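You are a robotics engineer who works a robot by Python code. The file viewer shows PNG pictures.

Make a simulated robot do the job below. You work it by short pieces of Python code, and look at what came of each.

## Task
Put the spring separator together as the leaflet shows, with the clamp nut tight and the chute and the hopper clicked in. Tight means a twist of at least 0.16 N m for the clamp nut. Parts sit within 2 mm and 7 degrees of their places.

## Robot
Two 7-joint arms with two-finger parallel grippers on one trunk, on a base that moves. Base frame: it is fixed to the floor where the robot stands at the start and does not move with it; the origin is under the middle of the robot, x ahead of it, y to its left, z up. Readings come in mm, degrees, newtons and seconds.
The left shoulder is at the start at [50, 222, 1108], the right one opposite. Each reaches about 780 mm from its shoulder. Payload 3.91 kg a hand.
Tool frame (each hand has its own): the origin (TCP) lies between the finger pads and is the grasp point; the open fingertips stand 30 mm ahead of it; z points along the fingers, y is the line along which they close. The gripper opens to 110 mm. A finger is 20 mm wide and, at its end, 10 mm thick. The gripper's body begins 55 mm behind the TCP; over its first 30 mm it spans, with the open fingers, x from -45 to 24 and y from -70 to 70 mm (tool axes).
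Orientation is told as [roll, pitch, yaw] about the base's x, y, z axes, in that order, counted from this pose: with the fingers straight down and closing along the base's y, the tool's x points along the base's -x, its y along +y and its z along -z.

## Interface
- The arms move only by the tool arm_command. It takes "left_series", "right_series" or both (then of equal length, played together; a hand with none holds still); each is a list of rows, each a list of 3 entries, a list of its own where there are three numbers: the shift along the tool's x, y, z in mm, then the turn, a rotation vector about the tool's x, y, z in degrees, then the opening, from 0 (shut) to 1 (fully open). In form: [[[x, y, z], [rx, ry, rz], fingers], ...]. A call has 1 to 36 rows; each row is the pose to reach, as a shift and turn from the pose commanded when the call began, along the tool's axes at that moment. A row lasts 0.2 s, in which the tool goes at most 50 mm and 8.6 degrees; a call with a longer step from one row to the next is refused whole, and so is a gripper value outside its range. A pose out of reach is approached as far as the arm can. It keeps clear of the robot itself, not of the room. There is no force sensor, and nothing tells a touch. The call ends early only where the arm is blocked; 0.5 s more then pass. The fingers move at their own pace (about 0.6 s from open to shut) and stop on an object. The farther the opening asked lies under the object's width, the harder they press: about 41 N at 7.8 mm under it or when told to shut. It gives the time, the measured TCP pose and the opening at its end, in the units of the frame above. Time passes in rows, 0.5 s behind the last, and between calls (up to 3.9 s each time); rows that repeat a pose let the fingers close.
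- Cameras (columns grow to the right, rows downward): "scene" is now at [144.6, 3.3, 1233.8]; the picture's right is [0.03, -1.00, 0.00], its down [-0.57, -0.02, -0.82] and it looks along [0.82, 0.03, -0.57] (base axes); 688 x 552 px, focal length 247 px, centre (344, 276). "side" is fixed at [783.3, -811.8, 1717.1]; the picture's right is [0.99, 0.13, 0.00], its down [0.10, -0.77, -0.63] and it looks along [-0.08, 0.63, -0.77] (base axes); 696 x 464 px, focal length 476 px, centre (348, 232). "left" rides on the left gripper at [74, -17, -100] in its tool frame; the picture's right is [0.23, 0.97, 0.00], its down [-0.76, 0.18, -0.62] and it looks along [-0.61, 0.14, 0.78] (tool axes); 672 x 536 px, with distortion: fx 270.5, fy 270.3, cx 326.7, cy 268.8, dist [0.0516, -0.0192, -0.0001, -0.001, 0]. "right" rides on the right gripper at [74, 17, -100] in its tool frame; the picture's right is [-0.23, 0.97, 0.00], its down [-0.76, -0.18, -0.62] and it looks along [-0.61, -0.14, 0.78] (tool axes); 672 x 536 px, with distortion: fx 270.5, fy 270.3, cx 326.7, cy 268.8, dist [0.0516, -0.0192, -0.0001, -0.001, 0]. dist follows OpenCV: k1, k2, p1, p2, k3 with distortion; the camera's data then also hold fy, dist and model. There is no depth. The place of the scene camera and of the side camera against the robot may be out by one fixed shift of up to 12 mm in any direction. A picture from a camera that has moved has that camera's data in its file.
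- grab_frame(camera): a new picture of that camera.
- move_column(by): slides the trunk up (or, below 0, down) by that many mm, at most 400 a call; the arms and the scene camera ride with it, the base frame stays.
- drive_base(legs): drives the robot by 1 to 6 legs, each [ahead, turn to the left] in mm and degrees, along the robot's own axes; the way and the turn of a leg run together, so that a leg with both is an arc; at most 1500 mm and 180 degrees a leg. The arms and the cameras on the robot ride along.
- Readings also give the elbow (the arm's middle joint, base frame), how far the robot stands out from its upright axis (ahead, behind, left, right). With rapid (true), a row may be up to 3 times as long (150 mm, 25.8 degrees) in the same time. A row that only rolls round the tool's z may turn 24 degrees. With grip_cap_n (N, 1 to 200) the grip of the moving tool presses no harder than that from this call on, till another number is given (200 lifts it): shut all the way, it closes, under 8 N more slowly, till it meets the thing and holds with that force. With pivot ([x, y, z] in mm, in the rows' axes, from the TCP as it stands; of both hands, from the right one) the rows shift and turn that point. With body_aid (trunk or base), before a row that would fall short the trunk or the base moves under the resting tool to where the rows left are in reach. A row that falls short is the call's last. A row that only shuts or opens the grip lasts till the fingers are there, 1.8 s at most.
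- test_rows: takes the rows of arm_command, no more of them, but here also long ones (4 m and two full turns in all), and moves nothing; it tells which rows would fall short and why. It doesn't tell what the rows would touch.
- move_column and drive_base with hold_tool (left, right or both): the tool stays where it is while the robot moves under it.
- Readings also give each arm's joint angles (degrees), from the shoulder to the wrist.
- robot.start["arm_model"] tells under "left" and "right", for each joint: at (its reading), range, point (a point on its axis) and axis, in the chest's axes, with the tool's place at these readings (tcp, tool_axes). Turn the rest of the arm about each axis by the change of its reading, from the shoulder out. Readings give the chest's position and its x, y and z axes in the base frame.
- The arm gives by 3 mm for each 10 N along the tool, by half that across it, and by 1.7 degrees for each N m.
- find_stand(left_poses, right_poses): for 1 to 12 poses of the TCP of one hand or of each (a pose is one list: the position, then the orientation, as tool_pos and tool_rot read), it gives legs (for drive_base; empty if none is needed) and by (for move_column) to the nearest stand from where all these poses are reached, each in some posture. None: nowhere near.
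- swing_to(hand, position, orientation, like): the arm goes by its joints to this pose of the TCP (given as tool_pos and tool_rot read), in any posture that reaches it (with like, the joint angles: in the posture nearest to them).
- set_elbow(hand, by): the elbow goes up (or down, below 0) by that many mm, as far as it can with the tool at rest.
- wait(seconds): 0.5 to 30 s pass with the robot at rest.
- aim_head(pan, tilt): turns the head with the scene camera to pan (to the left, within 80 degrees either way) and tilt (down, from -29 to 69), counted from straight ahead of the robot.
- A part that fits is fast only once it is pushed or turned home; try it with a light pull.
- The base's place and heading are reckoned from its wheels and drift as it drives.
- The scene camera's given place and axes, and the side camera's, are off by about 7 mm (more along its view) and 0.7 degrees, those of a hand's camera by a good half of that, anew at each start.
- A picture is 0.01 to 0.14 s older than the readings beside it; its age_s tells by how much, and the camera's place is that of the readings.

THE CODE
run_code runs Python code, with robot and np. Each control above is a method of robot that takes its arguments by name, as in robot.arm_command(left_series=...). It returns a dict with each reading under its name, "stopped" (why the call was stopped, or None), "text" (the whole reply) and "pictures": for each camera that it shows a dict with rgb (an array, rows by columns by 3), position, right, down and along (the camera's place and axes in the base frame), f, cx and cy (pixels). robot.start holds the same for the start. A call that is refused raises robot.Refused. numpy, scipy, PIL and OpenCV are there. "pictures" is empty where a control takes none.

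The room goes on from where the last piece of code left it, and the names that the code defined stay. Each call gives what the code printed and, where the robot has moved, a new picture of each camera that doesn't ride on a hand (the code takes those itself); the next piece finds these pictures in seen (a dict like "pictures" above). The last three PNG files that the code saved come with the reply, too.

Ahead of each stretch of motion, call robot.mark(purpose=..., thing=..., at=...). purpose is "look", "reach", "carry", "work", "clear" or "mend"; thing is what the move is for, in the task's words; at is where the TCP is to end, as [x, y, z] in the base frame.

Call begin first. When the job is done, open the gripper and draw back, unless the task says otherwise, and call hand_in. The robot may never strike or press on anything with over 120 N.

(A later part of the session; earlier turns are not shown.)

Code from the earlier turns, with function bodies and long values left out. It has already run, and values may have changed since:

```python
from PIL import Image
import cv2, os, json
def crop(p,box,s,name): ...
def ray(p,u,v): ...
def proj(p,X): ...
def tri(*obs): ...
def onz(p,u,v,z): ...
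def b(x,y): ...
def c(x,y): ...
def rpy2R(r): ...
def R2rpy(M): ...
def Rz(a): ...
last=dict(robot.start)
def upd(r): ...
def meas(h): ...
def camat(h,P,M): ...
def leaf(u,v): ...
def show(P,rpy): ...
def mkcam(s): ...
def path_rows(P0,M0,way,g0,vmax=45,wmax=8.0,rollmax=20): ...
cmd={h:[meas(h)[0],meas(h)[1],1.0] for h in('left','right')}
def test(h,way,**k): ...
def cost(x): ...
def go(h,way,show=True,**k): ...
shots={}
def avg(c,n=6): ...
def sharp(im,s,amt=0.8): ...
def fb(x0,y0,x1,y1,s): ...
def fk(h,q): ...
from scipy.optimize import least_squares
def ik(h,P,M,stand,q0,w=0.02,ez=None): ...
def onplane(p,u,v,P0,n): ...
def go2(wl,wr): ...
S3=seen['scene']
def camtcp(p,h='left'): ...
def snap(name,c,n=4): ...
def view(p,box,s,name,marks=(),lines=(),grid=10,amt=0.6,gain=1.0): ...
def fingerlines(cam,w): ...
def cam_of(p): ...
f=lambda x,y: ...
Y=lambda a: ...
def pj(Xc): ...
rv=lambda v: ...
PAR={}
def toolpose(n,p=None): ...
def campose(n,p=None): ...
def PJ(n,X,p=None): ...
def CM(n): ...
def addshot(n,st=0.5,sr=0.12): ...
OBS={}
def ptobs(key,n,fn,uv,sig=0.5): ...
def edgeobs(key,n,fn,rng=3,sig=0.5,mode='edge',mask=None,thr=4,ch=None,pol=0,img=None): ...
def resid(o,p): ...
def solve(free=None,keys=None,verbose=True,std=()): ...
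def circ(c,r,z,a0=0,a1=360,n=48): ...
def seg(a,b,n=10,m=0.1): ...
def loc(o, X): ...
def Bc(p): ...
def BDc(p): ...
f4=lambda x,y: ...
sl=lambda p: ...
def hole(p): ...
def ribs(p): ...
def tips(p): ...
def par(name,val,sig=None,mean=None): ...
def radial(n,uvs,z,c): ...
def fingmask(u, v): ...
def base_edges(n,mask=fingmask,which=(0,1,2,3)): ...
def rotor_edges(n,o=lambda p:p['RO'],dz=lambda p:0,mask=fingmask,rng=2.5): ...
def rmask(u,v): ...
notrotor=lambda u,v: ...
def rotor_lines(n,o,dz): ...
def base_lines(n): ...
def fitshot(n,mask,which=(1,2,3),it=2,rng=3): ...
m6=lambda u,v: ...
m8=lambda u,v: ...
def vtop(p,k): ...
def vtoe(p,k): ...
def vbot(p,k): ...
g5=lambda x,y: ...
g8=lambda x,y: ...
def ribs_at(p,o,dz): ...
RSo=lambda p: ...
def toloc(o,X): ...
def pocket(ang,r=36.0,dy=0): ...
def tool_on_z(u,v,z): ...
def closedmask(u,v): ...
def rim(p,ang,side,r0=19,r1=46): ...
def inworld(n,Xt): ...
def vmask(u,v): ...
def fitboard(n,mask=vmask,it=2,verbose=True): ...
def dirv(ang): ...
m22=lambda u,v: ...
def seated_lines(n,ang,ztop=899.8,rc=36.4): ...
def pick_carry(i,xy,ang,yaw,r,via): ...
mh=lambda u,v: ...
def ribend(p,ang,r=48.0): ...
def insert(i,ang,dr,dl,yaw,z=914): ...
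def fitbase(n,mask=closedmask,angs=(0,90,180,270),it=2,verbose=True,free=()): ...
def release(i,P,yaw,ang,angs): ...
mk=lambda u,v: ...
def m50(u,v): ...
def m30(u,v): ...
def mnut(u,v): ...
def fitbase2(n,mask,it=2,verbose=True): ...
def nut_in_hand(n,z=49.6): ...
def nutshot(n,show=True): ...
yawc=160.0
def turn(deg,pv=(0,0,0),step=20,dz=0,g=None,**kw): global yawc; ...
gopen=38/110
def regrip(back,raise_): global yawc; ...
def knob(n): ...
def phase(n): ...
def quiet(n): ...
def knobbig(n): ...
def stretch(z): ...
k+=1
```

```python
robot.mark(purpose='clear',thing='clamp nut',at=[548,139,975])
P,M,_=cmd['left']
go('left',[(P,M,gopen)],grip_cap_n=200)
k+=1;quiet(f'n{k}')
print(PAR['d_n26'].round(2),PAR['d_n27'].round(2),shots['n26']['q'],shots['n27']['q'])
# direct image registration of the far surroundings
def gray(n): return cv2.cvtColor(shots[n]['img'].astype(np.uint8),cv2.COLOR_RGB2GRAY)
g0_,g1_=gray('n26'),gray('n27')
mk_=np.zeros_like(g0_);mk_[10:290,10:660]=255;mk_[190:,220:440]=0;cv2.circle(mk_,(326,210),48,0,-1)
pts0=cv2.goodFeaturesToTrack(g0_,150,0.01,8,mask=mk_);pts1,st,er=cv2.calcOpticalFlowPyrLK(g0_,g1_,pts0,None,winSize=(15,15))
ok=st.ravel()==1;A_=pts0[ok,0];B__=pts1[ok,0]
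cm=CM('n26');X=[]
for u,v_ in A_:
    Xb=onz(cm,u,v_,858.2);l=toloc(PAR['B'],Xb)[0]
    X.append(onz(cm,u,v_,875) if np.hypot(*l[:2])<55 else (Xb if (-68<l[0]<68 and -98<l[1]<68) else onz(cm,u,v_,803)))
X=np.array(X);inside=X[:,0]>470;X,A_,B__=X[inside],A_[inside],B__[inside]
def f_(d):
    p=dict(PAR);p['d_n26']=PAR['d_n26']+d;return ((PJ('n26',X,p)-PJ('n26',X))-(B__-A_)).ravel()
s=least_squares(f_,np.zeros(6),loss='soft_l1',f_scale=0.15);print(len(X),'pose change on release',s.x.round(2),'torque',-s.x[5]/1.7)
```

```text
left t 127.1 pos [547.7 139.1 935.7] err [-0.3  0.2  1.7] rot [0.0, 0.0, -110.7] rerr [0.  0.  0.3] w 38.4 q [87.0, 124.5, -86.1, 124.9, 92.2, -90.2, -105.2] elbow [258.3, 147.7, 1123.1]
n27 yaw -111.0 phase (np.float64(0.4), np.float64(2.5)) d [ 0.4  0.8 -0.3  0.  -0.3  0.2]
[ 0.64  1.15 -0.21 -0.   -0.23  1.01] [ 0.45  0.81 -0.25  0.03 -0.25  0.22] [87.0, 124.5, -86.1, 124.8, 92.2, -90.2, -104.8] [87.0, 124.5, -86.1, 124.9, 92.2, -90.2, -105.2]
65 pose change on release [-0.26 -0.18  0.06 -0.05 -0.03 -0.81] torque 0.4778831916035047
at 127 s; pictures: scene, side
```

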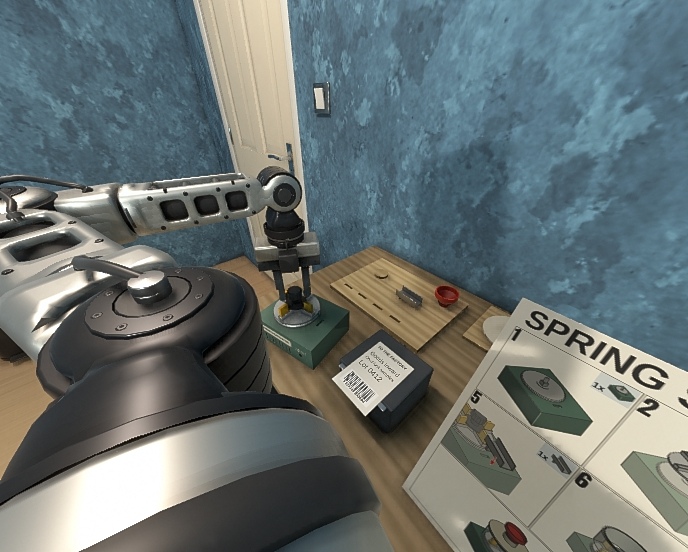

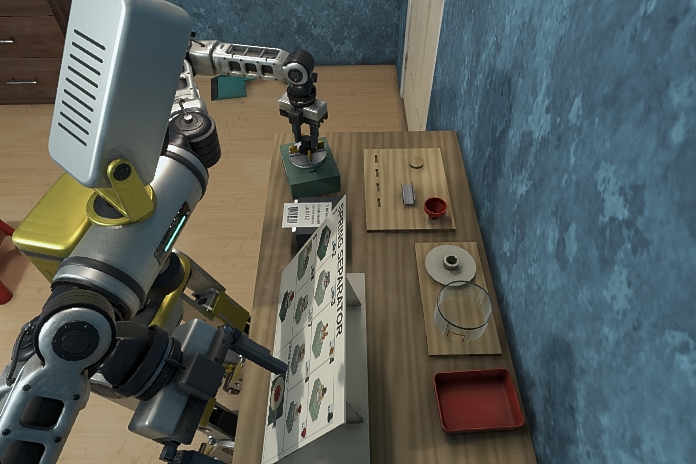

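```python
ch=np.array([820,80,820.])
tiles=[]
for n in('v1a','v1c','v1e','v2c','v2e','v3a','v3b','v4a','n1','n2','n3','n4','n16','n24','n27','r1'):
    u,v_=PJ(n,ch)[0]
    if 20<u<660 and 10<v_<300+(u-100)*.148+10:
        im=np.pad(shots[n]['img'],((100,100),(100,100),(0,0)));z=sharp(255*(im[int(v_)+40:int(v_)+160,int(u)+40:int(u)+160]/255)**.8,3.3)
        z=np.ascontiguousarray(z);cv2.putText(z,n,(5,20),0,.7,(255,255,0),2);tiles.append(z)
while len(tiles)%4: tiles.append(tiles[0]*0)
Image.fromarray(np.vstack([np.hstack(tiles[i:i+4]) for i in range(0,len(tiles),4)])).save('a.png')
sc=avg('scene',6);sd_=avg('side',6)
Image.fromarray(np.hstack([sharp(S3['rgb'][240:280,312:352],16),sharp(sc[277:317,390:430],16)])).save('b.png')
Image.fromarray(sharp(sd_[175:215,388:428],16)).save('c.png')
```

```text
at 127 s; pictures: a.png, b.png, c.png
```

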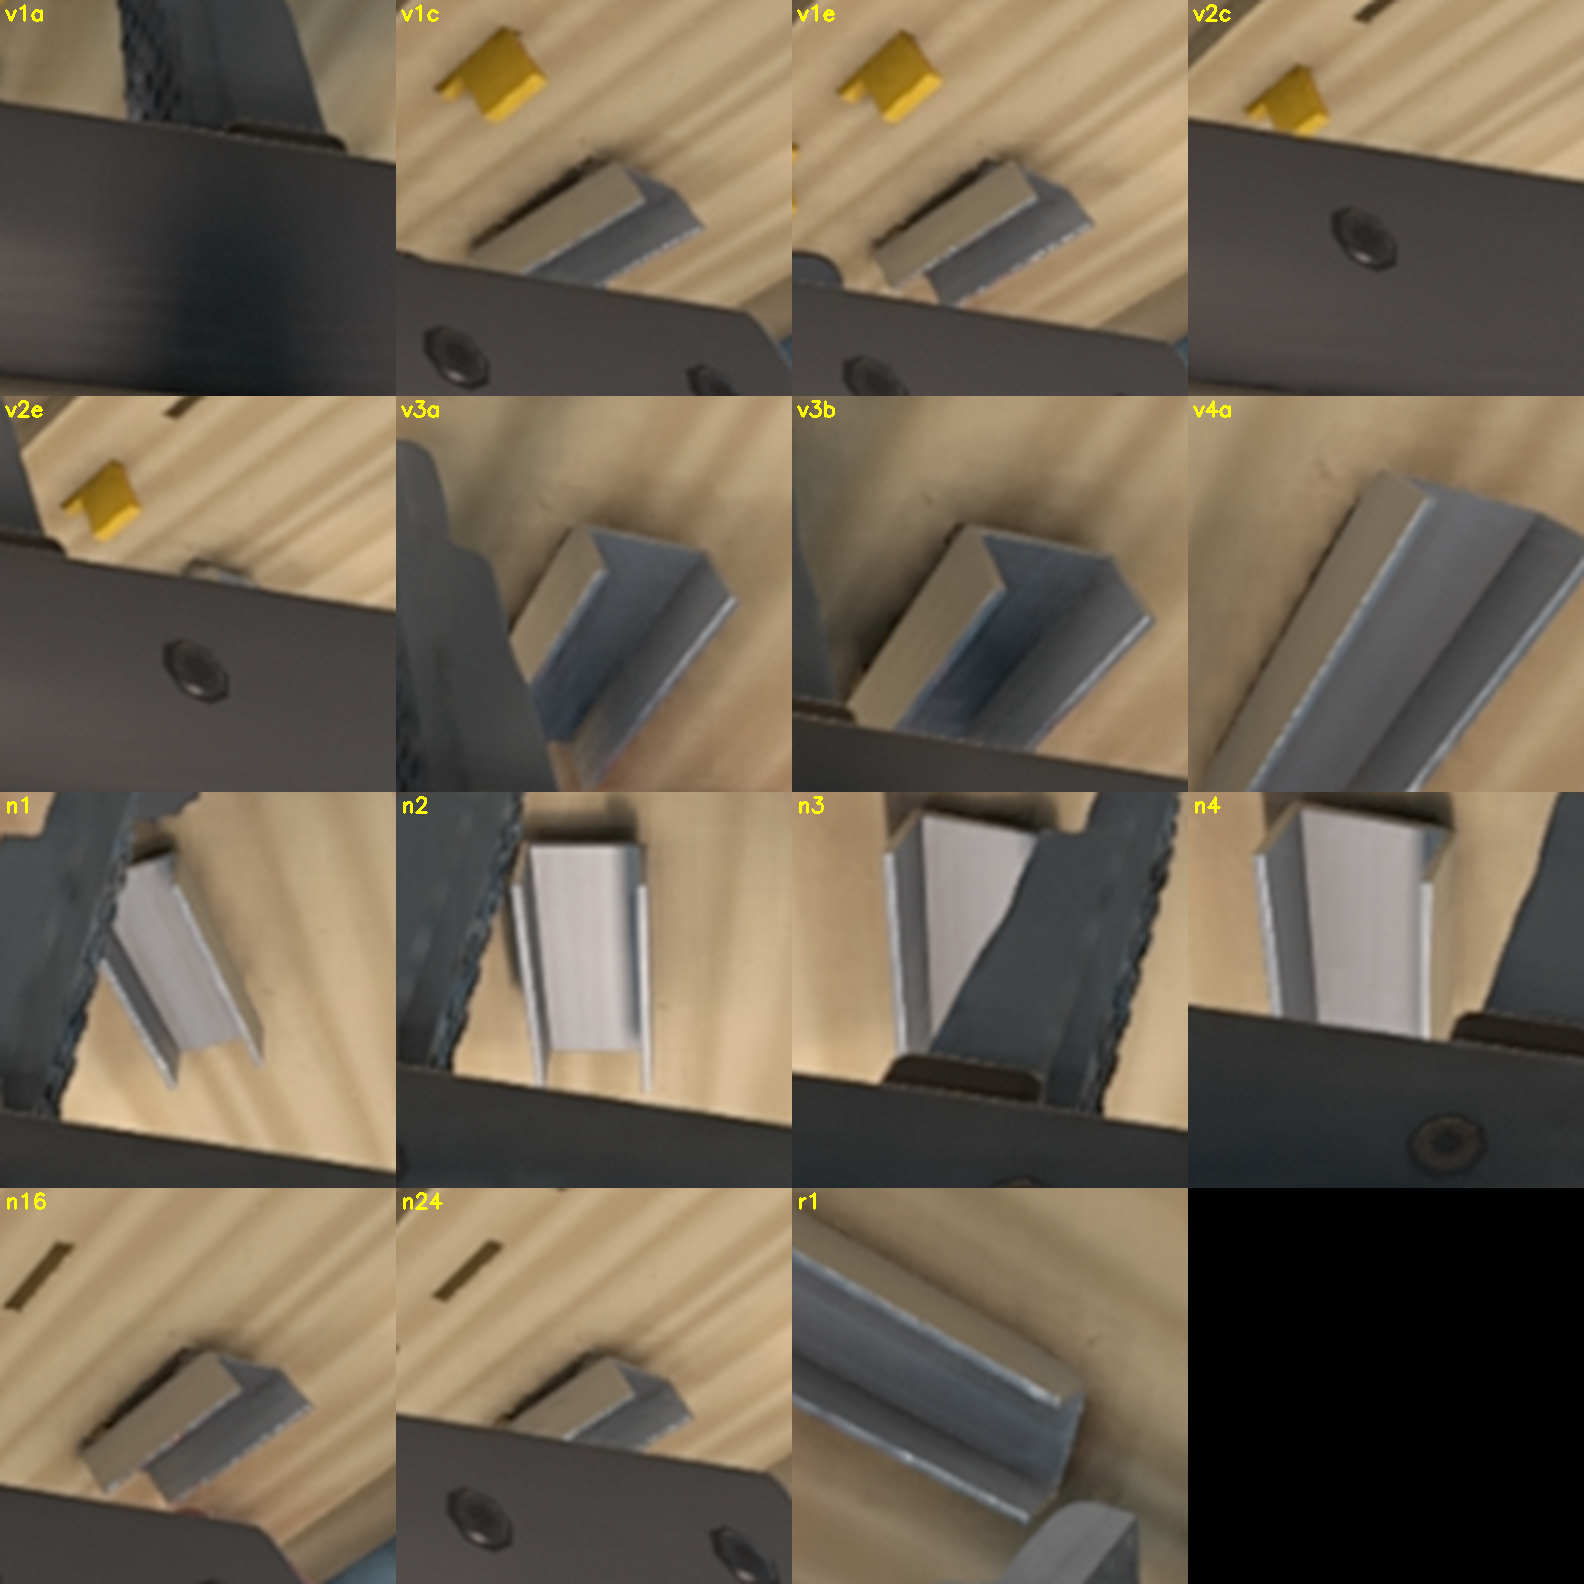

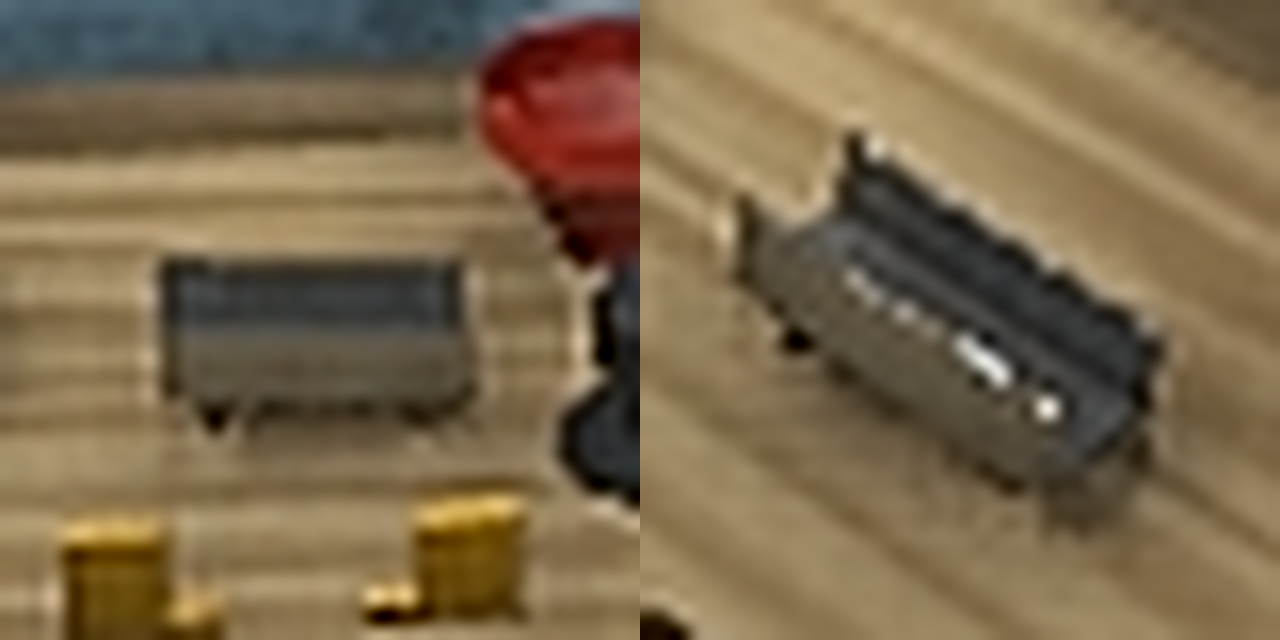

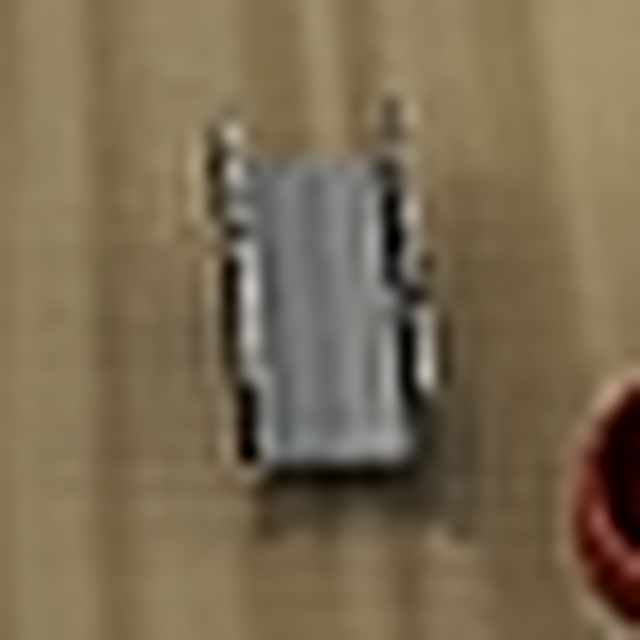

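```python
# chute frame: origin at the middle of the tab end, x along the chute (away from the tab end)
g5b=lambda x,y:(370+(x+.5)/5-.5,120+(y+.5)/5-.5)
g32=lambda x,y:(130+(x+.5)/3.2-.5,40+(y+.5)/3.2-.5)
g4=lambda x,y:(150+(x+.5)/4-.5,60+(y+.5)/4-.5)
par('C',[812,112,-82.3]);par('Cd',[62.,13.,835.,820.])  # length, half width (wall centre), top z, floor z
def ctop(p,o=None,dz=0): L_,w,zt,zf=p['Cd'];return loc(p['C'] if o is None else o,[[0,-w,zt+dz],[0,w,zt+dz],[L_,w,zt+dz],[L_,-w,zt+dz]])
def cfloor(p,o=None,dz=0): L_,w,zt,zf=p['Cd'];w=w-1;return loc(p['C'] if o is None else o,[[0,-w,zf+dz],[0,w,zf+dz],[L_,w,zf+dz],[L_,-w,zf+dz]])
ptobs('c1','v4b',ctop,[g5b(730,232),g5b(1035,316),g5b(548,843),g5b(322,800)],0.5)
ptobs('c1f','v4b',lambda p:cfloor(p)[[1,2]],[g5b(900,248),g5b(488,752)],0.7)
ptobs('c2','n2',lambda p:ctop(p)[[0,2,3]],[g32(594,886),(275,253.8),(313.2,254)],0.6)
ptobs('c2f','n2',lambda p:cfloor(p)[[1,2]],[g32(497,847),(279.3,241.8)],0.7)
ptobs('c3','n1',lambda p:ctop(p)[[0,1]],[g32(599,817),g32(514,838)],0.6)
ptobs('c4','r1',lambda p:ctop(p)[[0,1]],[g4(181,376),g4(143,519)],0.6)
solve(free=['C','Cd'],keys=['c1','c1f','c2','c2f','c3','c4'])
def chute_lines(n,o=None,dz=0):
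    t=ctop(PAR,o,dz);f=cfloor(PAR,o,dz)
    return [PJ(n,seg(t[0],t[3],6,0)),PJ(n,seg(t[1],t[2],6,0)),(PJ(n,f[[0,1]]),(0,255,255)),(PJ(n,f[[2,3]]),(0,255,255))]
for n in('v1e','n16'):
    if n=='n16': pass
    u,v_=PJ(n,ch)[0];print(n,u,v_)
u,v_=PJ('v1e',ch)[0];A1=view(shots['v1e'],(u-45,v_-25,u+40,v_+40),10,None,grid=10,gain=1.8,lines=chute_lines('v1e'))
u,v_=PJ('n16',ch)[0];A2=view(shots['n16'],(u-45,v_-25,u+40,v_+40),10,None,grid=10,gain=1.8)
Image.fromarray(np.hstack([A1[:640],A2[:640]])).save('a.png')
```

```text
C [819.11  97.04 -83.75] +- [0.25 0.12 0.24]
  Cd [ 61.79  13.89 836.98 821.68] +- [0.35 0.13 0.33 0.53]
{'c1': (4, 1.41), 'c1f': (2, 1.45), 'c2': (3, 1.39), 'c2f': (2, 1.62), 'c3': (2, 1.25), 'c4': (2, 0.58)}
v1e 489.17085129493023 313.2384844949761
n16 524.5646442159743 314.20667720176044
at 127 s; pictures: a.png
```

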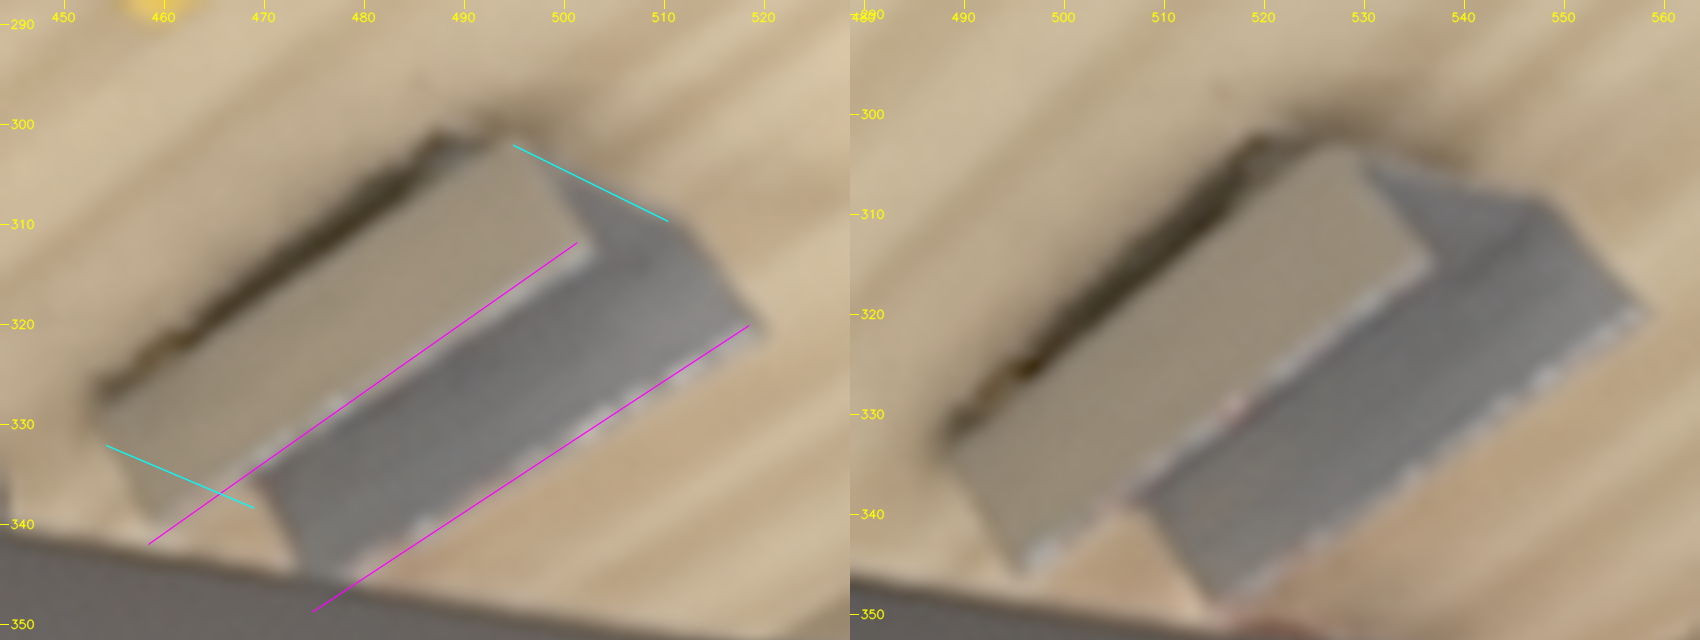

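```python
par('Cs',[3.0])
def cpts(p,X,o=None,dz=0):
    """X: (along, across, down from the top edge) in the sloping channel's axes"""
    s=np.radians(p['Cs'][0]);X=np.atleast_2d(np.array(X,float));zt=p['Cd'][2]+dz
    return loc(p['C'] if o is None else o,np.stack([X[:,0]*np.cos(s)-X[:,2]*np.sin(s),X[:,1],zt-X[:,0]*np.sin(s)-X[:,2]*np.cos(s)],1))
par('Cd',[62.,13.9,838.,15.])
def ctop(p,o=None,dz=0): L_,w,zt,h=p['Cd'];return cpts(p,[[0,-w,0],[0,w,0],[L_,w,0],[L_,-w,0]],o,dz)
def cfloor(p,o=None,dz=0): L_,w,zt,h=p['Cd'];w=w-0.9;return cpts(p,[[0,-w,h],[0,w,h],[L_,w,h],[L_,-w,h]],o,dz)
OBS['c1']['fn']=ctop
solve(free=['C','Cd','Cs'],keys=['c1','c1f','c2','c2f','c3','c4'])
gch=46/110
way=[([548,139,960],Y(-111),gopen,13),([590,135,962],Y(-104),gch,42),([690,118,905],Y(-88),gch,40)]
r=test('left',way)
robot.mark(purpose='reach',thing='chute',at=[820,82,852])
go('left',way);p=snap('c1','left');fitboard('c1',mask=m50)
u,v_=PJ('c1',ch)[0];view(p,(u-60,v_-55,u+60,v_+55),10,'a.png',grid=10,gain=1.6,lines=chute_lines('c1'))
Image.fromarray(p['rgb']).save('c.png')
```

```text
C [818.14  96.96 -82.41] +- [0.21 0.11 0.23]
  Cd [ 62.09  13.57 838.49  15.17] +- [0.23 0.11 0.27 0.47]
  Cs [3.23] +- [0.31]
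{'c1': (4, 0.3), 'c1f': (2, 1.49), 'c2': (3, 0.32), 'c2f': (2, 0.78), 'c3': (2, 0.37), 'c4': (2, 0.31)}
7 rows: every row is in reach
left t 129.0 pos [689.6 117.8 903.4] err [-0.4 -0.2 -1.6] rot [-0.3, -0.2, -87.7] rerr [-0.21  0.29  0.3 ] w 46.3 q [80.8, 94.9, -85.2, 105.3, 89.8, -85.8, -72.3] elbow [409.7, 177.1, 1115.6]
c1 [ 1.35  0.18 -1.62 -0.08  0.26  0.34] {'bde1': (26, 0.19), 'bde3': (32, 0.37)}
at 129 s; pictures: scene, side, a.png, c.png
```

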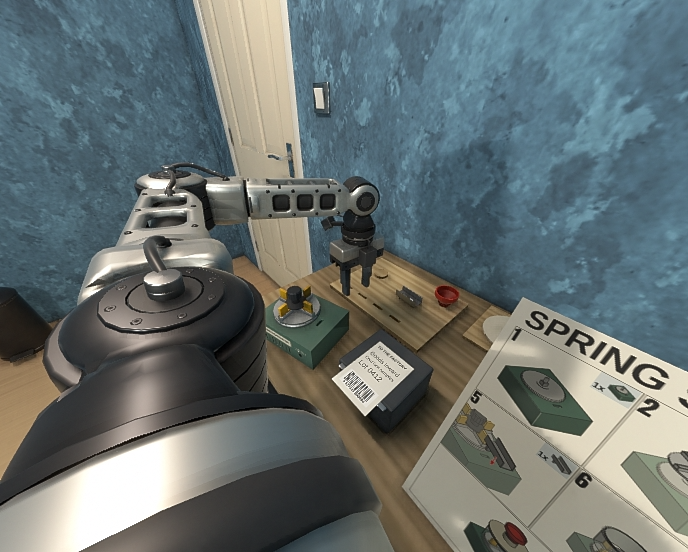

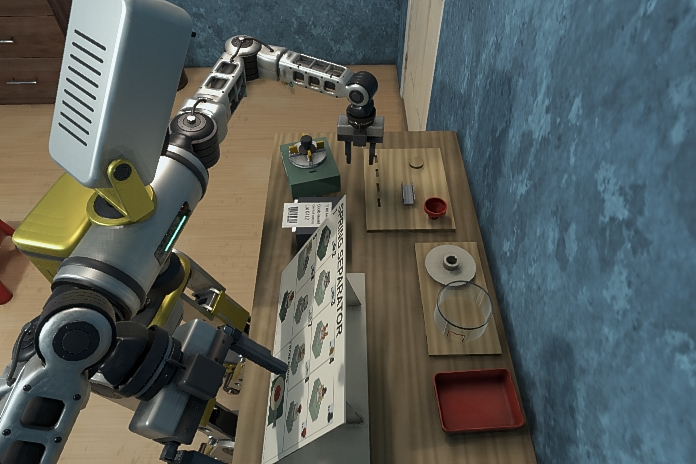

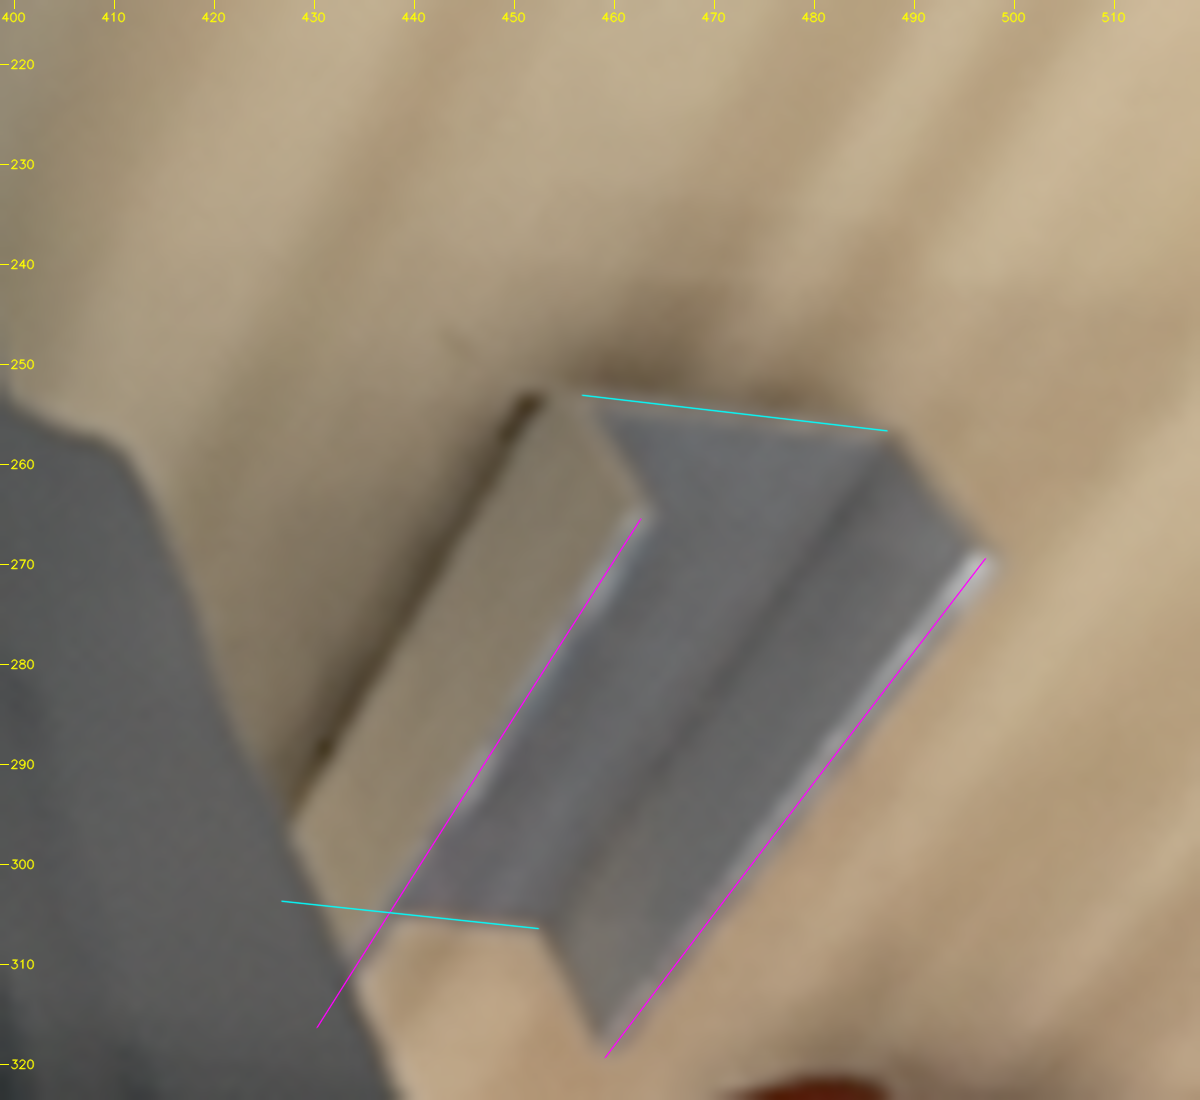

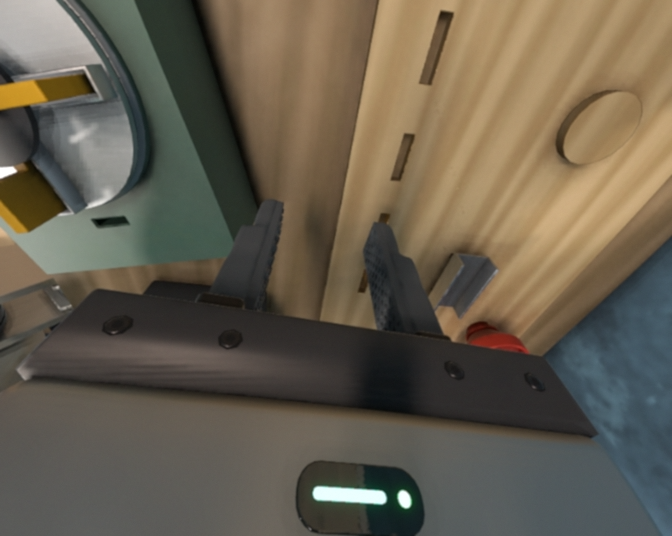

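```python
print('slot corner',toloc(PAR['C'],[onz(CM('c1'),451.3,252.7,810.4),onz(CM('c1'),448.5,258,810.4)]))
print('tab in v1e',toloc(PAR['C'],[onz(CM('v1e'),487.3,301,810.4),onz(CM('v1e'),484.5,304,810.4)]),'chute end there',toloc(PAR['C'],onz(CM('v1e'),503,313,838.5)))
cg=loc(PAR['C'],[12,0,0])[0];ycg=PAR['C'][2]
go('left',[([790,92,892],Y(-84),gch,40),([cg[0]-0.5,cg[1]-0.3,878],Y(ycg),gch,16)])
p=snap('c2','left');fitboard('c2',mask=m50)
view(p,(260,160,400,320),7,'a.png',grid=10,gain=1.3,lines=chute_lines('c2'))
```

```text
slot corner [[  7.49  -8.61 810.4 ]
 [ 13.14  -8.56 810.4 ]]
tab in v1e [[  8.22  -6.89 810.4 ]
 [ 13.4   -5.87 810.4 ]] chute end there [[-5.900e-01 -1.167e+01  8.385e+02]]
left t 130.7 pos [819.2  84.9 876.6] err [-0.   0.1 -1.4] rot [0.1, 0.1, -82.3] rerr [ 0.11 -0.09  0.11] w 46.3 q [82.0, 68.9, -87.6, 78.2, 88.1, -84.3, -67.9] elbow [535.4, 138.2, 1098.8]
c2 [ 1.74  0.24  0.22  0.06 -0.19  0.18] {'bde1': (23, 0.11), 'bde3': (24, 0.13)}
at 131 s; pictures: scene, side, a.png
```

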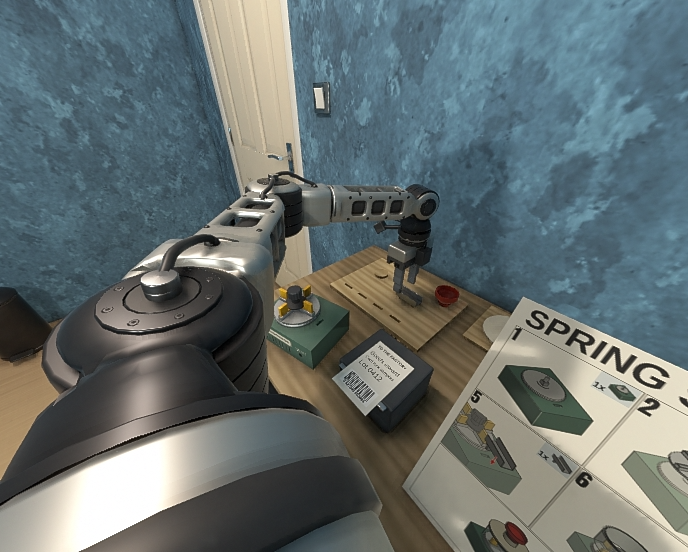

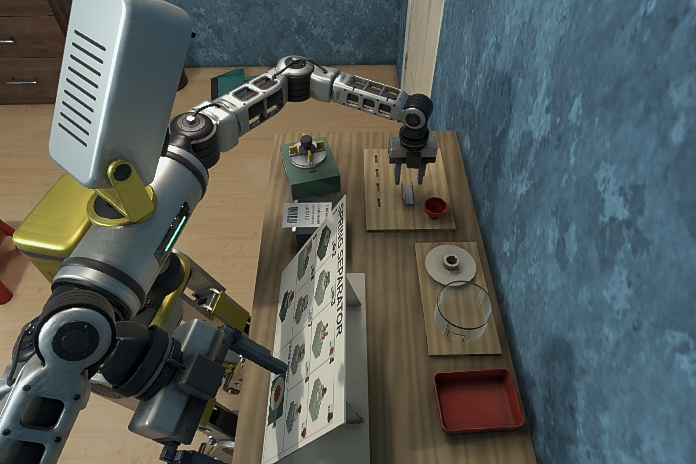

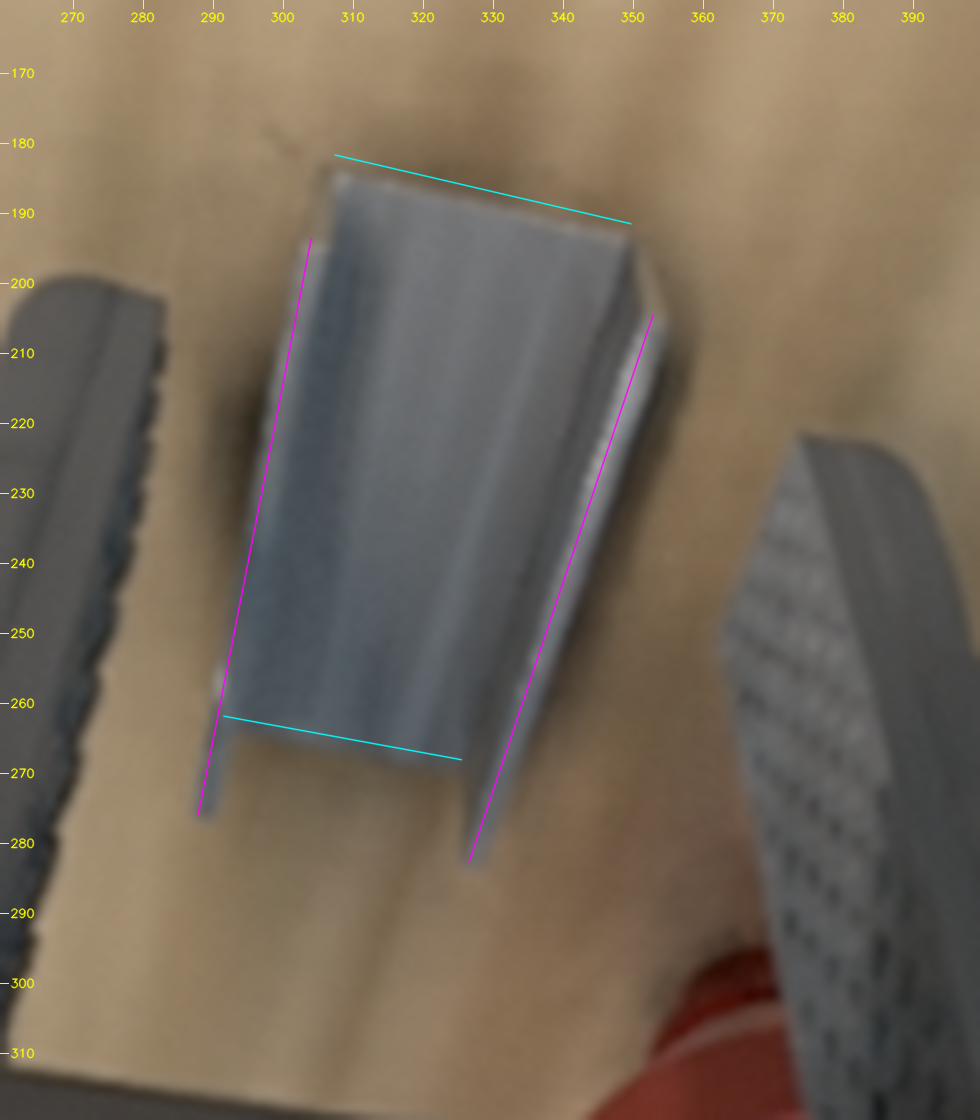

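```python
P=cmd['left'][0]+[-0.8,0,0];x,y=P[:2];gcc=18/110
go('left',[([x,y,854],Y(ycg),gch,8),([x,y,854],Y(ycg),gcc)]);p=snap('c3','left');fitboard('c3',mask=m30)
if 24<last['left_gripper_width']<31:
    robot.mark(purpose='carry',thing='chute',at=[573,79,905])
    go('left',[([x,y,870],Y(ycg),gcc,8),([x-3,y,897],Y(ycg),gcc,14)]);p=snap('c4','left');fitboard('c4',mask=m30)
    A1=view(shots['c3'],(280,160,380,320),7,None,grid=10,gain=1.3,lines=chute_lines('c3'))
    A2=view(shots['c4'],(280,160,380,320),7,None,grid=10,gain=1.3)
    Image.fromarray(np.hstack([A1,A2])).save('a.png')
    sc=avg('scene',6);sd_=avg('side',6)
    Image.fromarray(np.hstack([sharp(sc[255:315,380:440],11),sharp(sd_[150:210,380:440],11)])).save('b.png')
```

```text
left t 132.4 pos [818.8  85.8 854. ] err [0.4 1.  0. ] rot [0.0, 0.1, -82.3] rerr [0.1  0.01 0.11] w 27.8 q [79.1, 68.3, -88.1, 77.3, 87.8, -81.1, -68.2] elbow [537.1, 134.5, 1088.8]
c3 [ 1.68  0.23  0.29  0.05 -0.17  0.14] {'bde1': (23, 0.09), 'bde3': (20, 0.1)}
left t 133.7 pos [814.8  85.6 897. ] err [-0.6  0.8  0. ] rot [0.1, 0.1, -82.3] rerr [ 0.11 -0.09  0.11] w 27.8 q [83.1, 69.9, -85.5, 79.8, 87.9, -87.6, -67.5] elbow [531.0, 139.7, 1102.4]
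c4 [ 0.75  1.3   0.33  0.17 -0.22  0.17] {'bde1': (29, 0.24), 'bde2': (9, 0.83), 'bde3': (26, 0.11)}
at 134 s; pictures: scene, side, a.png, b.png
```

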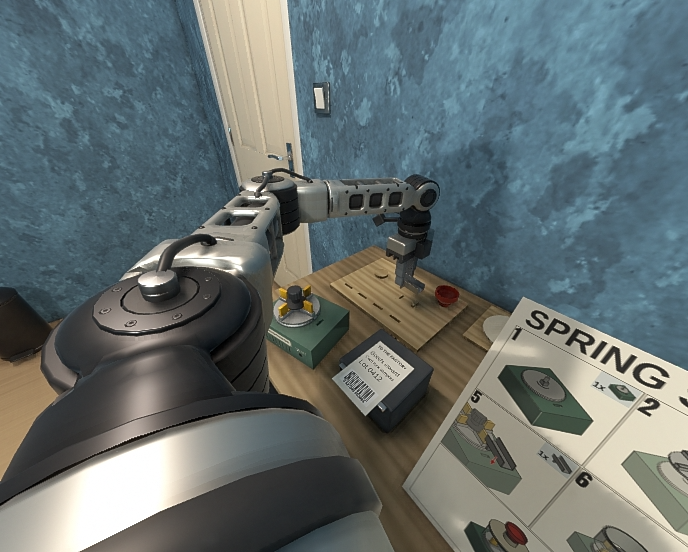

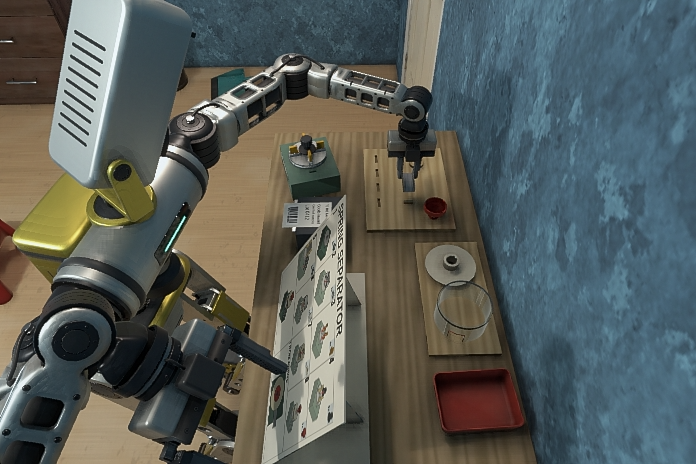

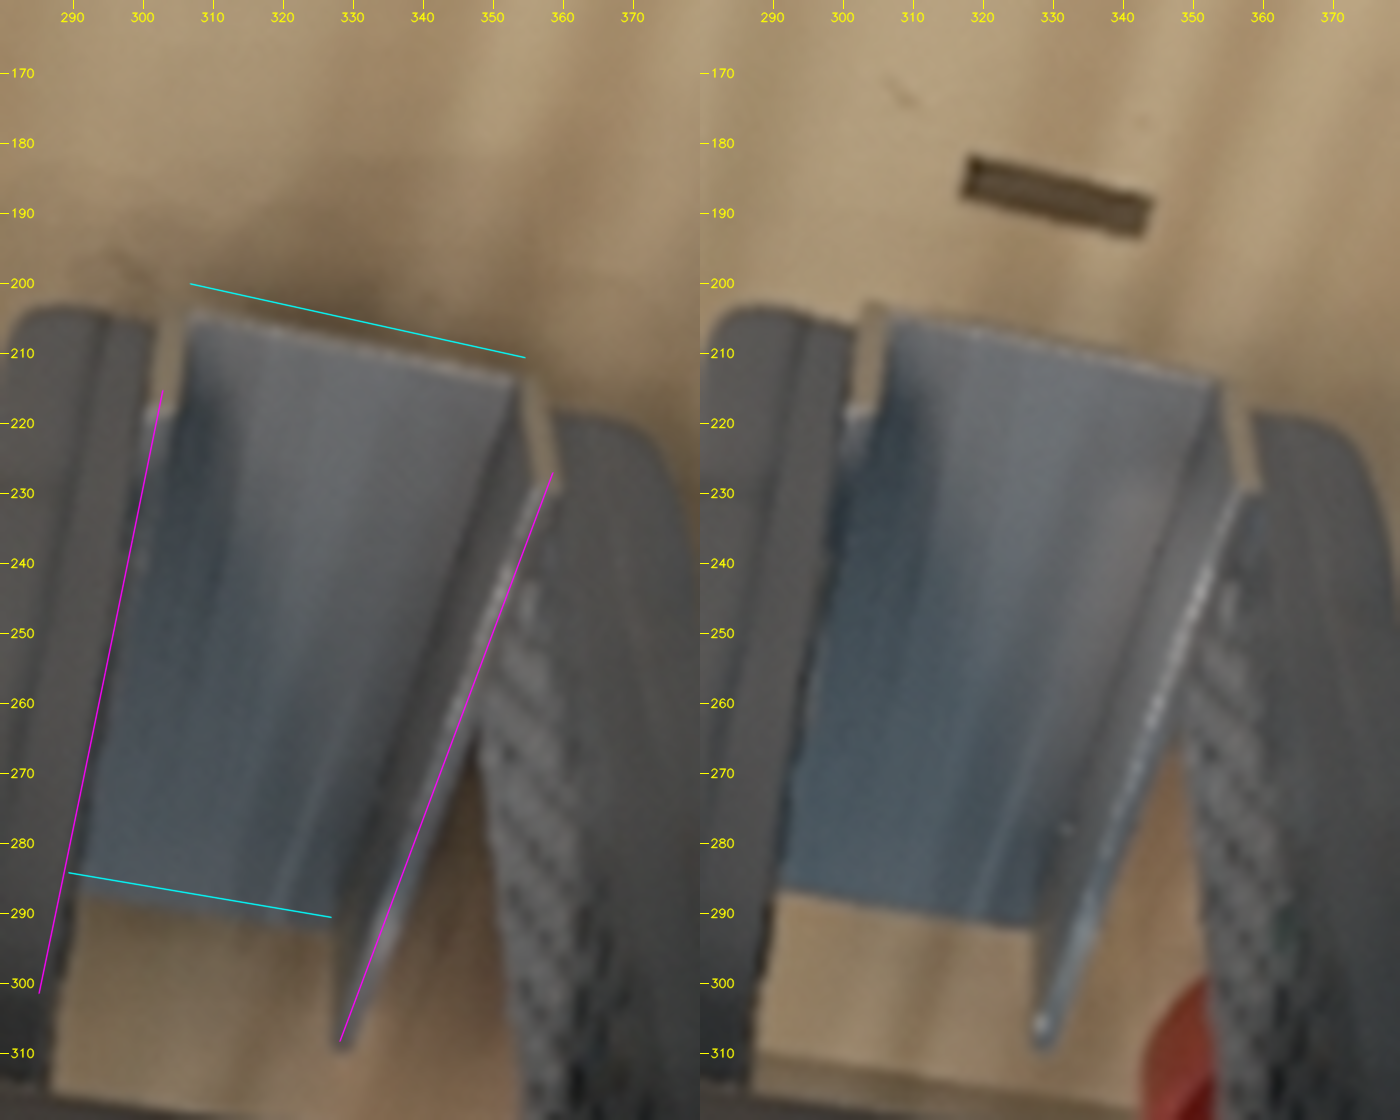

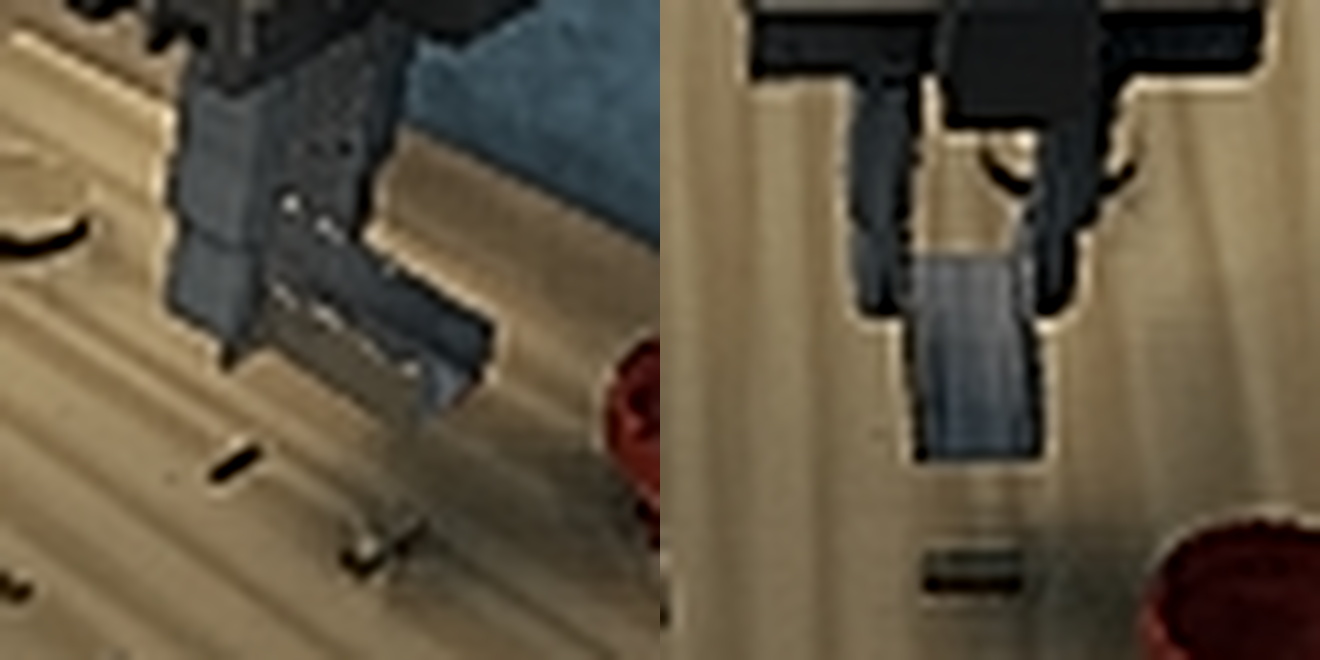

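```python
def rect(n,o,xr,yr,z,res=0.25):
    xs=np.arange(xr[0],xr[1],res);ys=np.arange(yr[0],yr[1],res);Xg,Yg=np.meshgrid(xs,ys,indexing='ij')
    uv=PJ(n,loc(o,np.stack([Xg.ravel(),Yg.ravel(),np.full(Xg.size,z)],1))).astype(np.float32).reshape(*Xg.shape,2)
    return cv2.remap(shots[n]['img'],uv[...,0],uv[...,1],cv2.INTER_CUBIC)
def shift(n0,n1,o,xr,yr,z,res=0.25,m=3):
    a=rect(n0,o,xr,yr,z,res).mean(2);b_=rect(n1,o,(xr[0]-m,xr[1]+m),(yr[0]-m,yr[1]+m),z,res).mean(2)
    a=a-cv2.GaussianBlur(a,(0,0),12);b_=b_-cv2.GaussianBlur(b_,(0,0),12)
    s=cv2.matchTemplate(b_,a,cv2.TM_CCOEFF_NORMED);i,j=np.unravel_index(s.argmax(),s.shape);return round(i*res-m,2),round(j*res-m,2),round(float(s.max()),2)
Co=PAR['C']
print('mark',toloc(Co,onz(CM('c4'),308,173,810.4)),toloc(Co,onz(CM('c3'),298.3,198,810.4)))
print('mark shift',shift('c3','c4',Co,(-8,2),(-24,-14),810.4))
print('slot3 shift',shift('c3','c4',Co,(-32,10),(-86,-66),810.4))
print('pedestal shift',shift('c3','c4',Co,(-75,-60),(-10,25),815))
sc_=[onz(CM('c4'),*a,810.4) for a in((318,181.3),(344.7,187.8),(342.8,193.7),(316.7,187.7))]
print(toloc(Co,sc_))
P3,M3=toolpose('c3');tabh=(np.mean(sc_,0)-P3)@M3;print('slot centre in the tool at grasp',tabh)
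Image.fromarray(np.hstack([np.clip(rect(n,Co,(-80,70),(-100,40),810.4),0,255).astype(np.uint8) for n in('c3','c4')])).save('a.png')
# the base's slot in two top views
Image.fromarray(np.hstack([sharp(rect(n,PAR['B'],(-16,16),(-74,-54),858.2,0.1),2) for n in('b1','r8','n6','v4c')])).save('b.png')
```

```text
mark [[  3.73 -17.09 810.4 ]] [[  4.96 -16.95 810.4 ]]
mark shift (np.float64(3.0), np.float64(-0.75), 0.66)
slot3 shift (np.float64(-1.0), np.float64(0.0), 0.96)
pedestal shift (np.float64(-2.75), np.float64(0.25), 0.91)
[[  7.7   -9.24 810.4 ]
 [  7.85  10.01 810.4 ]
 [ 12.38   9.91 810.4 ]
 [ 12.34  -9.26 810.4 ]]
slot centre in the tool at grasp [ 2.03160257 -0.1397682  43.88913506]
at 134 s; pictures: a.png, b.png
```

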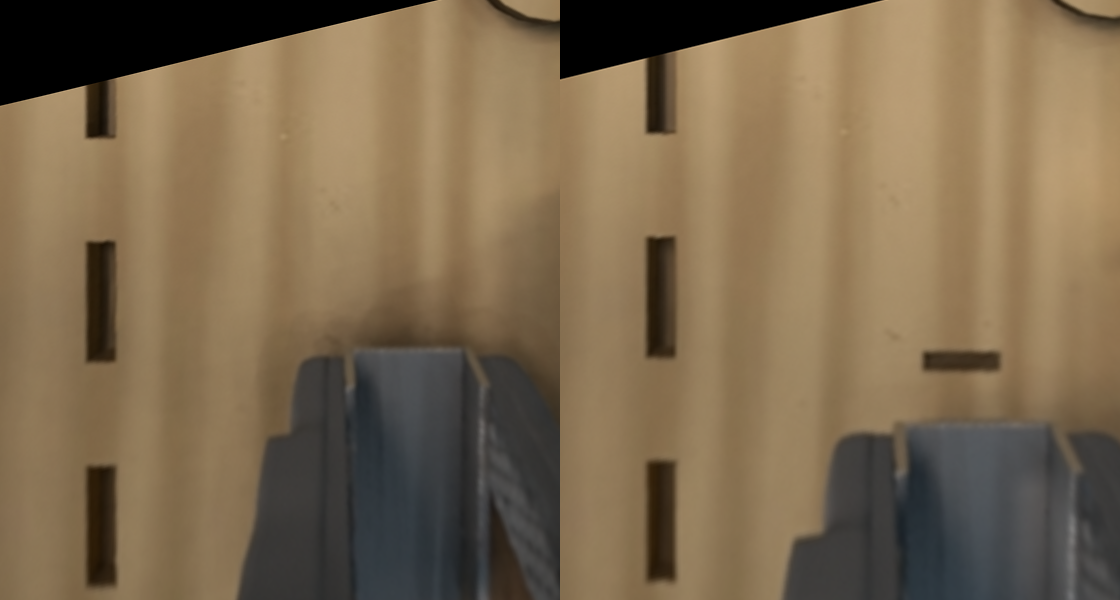

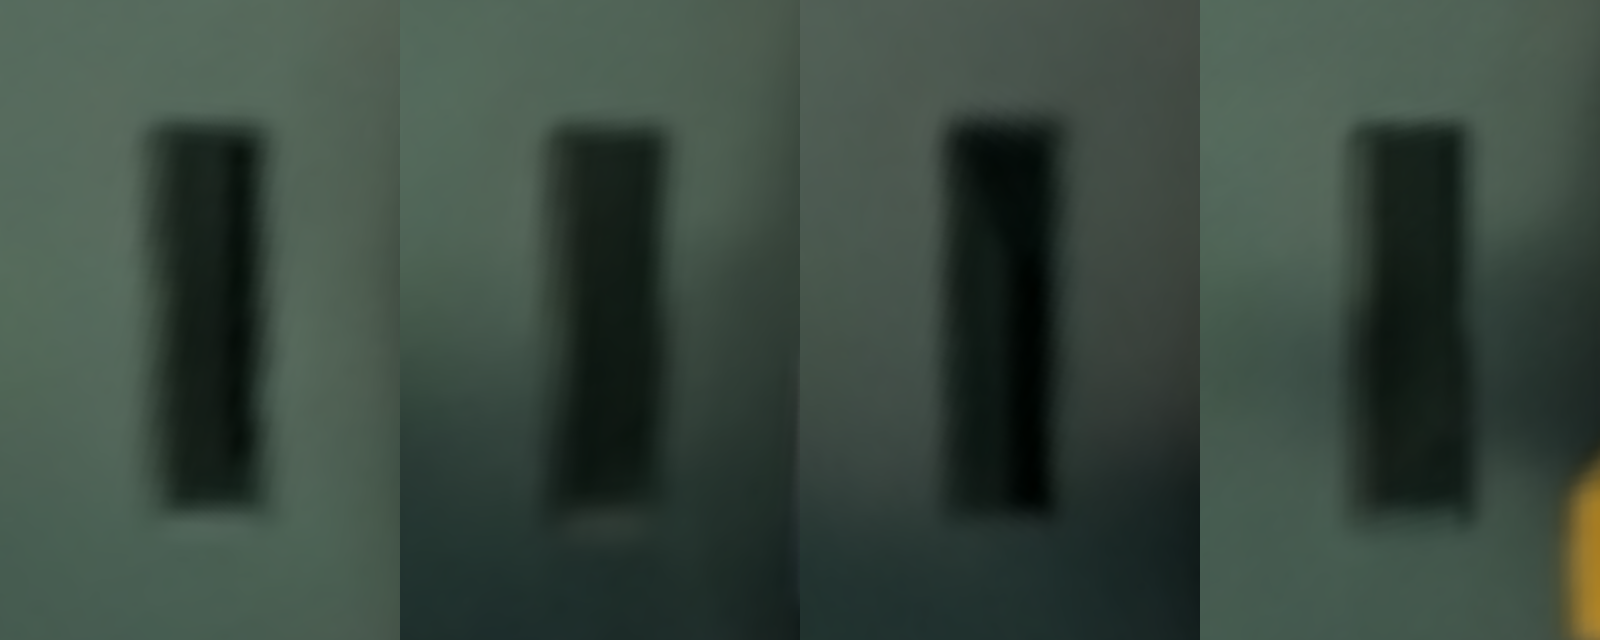

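```python
tabh=np.array([0.9,-0.14,43.9]);yc=PAR['B'][2]-90;Mc=Y(yc)
slotw=loc(PAR['B'],[0.1,-63.7,858.2])[0];T=slotw-Mc@tabh;print(T)
way=[([760,82,925],Y(-79),gcc,30),([640,76,938],Y(-71),gcc,42),([T[0]+10,T[1]-3,934],Mc,gcc,30),([T[0],T[1],921],Mc,gcc,9)]
r=test('left',way)
go('left',way);p=snap('c5','left');addshot('c5',1.0,0.2);fitbase2('c5',m30)
slotrect=lambda:loc(PAR['B'],[[-10,-66.6,858.2],[10.2,-66.6,858.2],[10.2,-60.8,858.2],[-10,-60.8,858.2],[-10,-66.6,858.2]])
def tab_lines(n):
    o=inworld(n,tabh)[0];M=toolpose(n)[1];q=np.array([[2,9.2,0],[2,-9.2,0],[-2,-9.2,0],[-2,9.2,0],[2,9.2,0]])@M.T+o;q[:,2]=858.2;return [(PJ(n,q),(255,255,0))]
view(p,(270,130,400,260),9,'a.png',grid=10,gain=1.4,lines=[PJ('c5',slotrect())]+tab_lines('c5'))
print('tab in base frame',toloc(PAR['B'],inworld('c5',tabh)))
Image.fromarray(p['rgb']).save('c.png')
```

```text
[573.39428933  79.20849648 902.1       ]
10 rows: every row is in reach
left t 136.1 pos [573.4  79.4 920.2] err [ 0.   0.2 -0.8] rot [-0.2, -0.1, -67.4] rerr [-0.17  0.15  0.06] w 27.8 q [86.1, 116.5, -88.3, 132.2, 90.2, -87.6, -46.7] elbow [296.4, 162.4, 1122.5]
c5 [ 0.84 -0.65 -1.79 -0.14 -0.04 -0.02] {'Be0': (16, 0.15), 'Be2': (12, 0.06), 'Be3': (5, 0.07)}
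tab in base frame [[ 6.2000e-01 -6.4730e+01  8.7531e+02]]
at 136 s; pictures: scene, side, a.png, c.png
```

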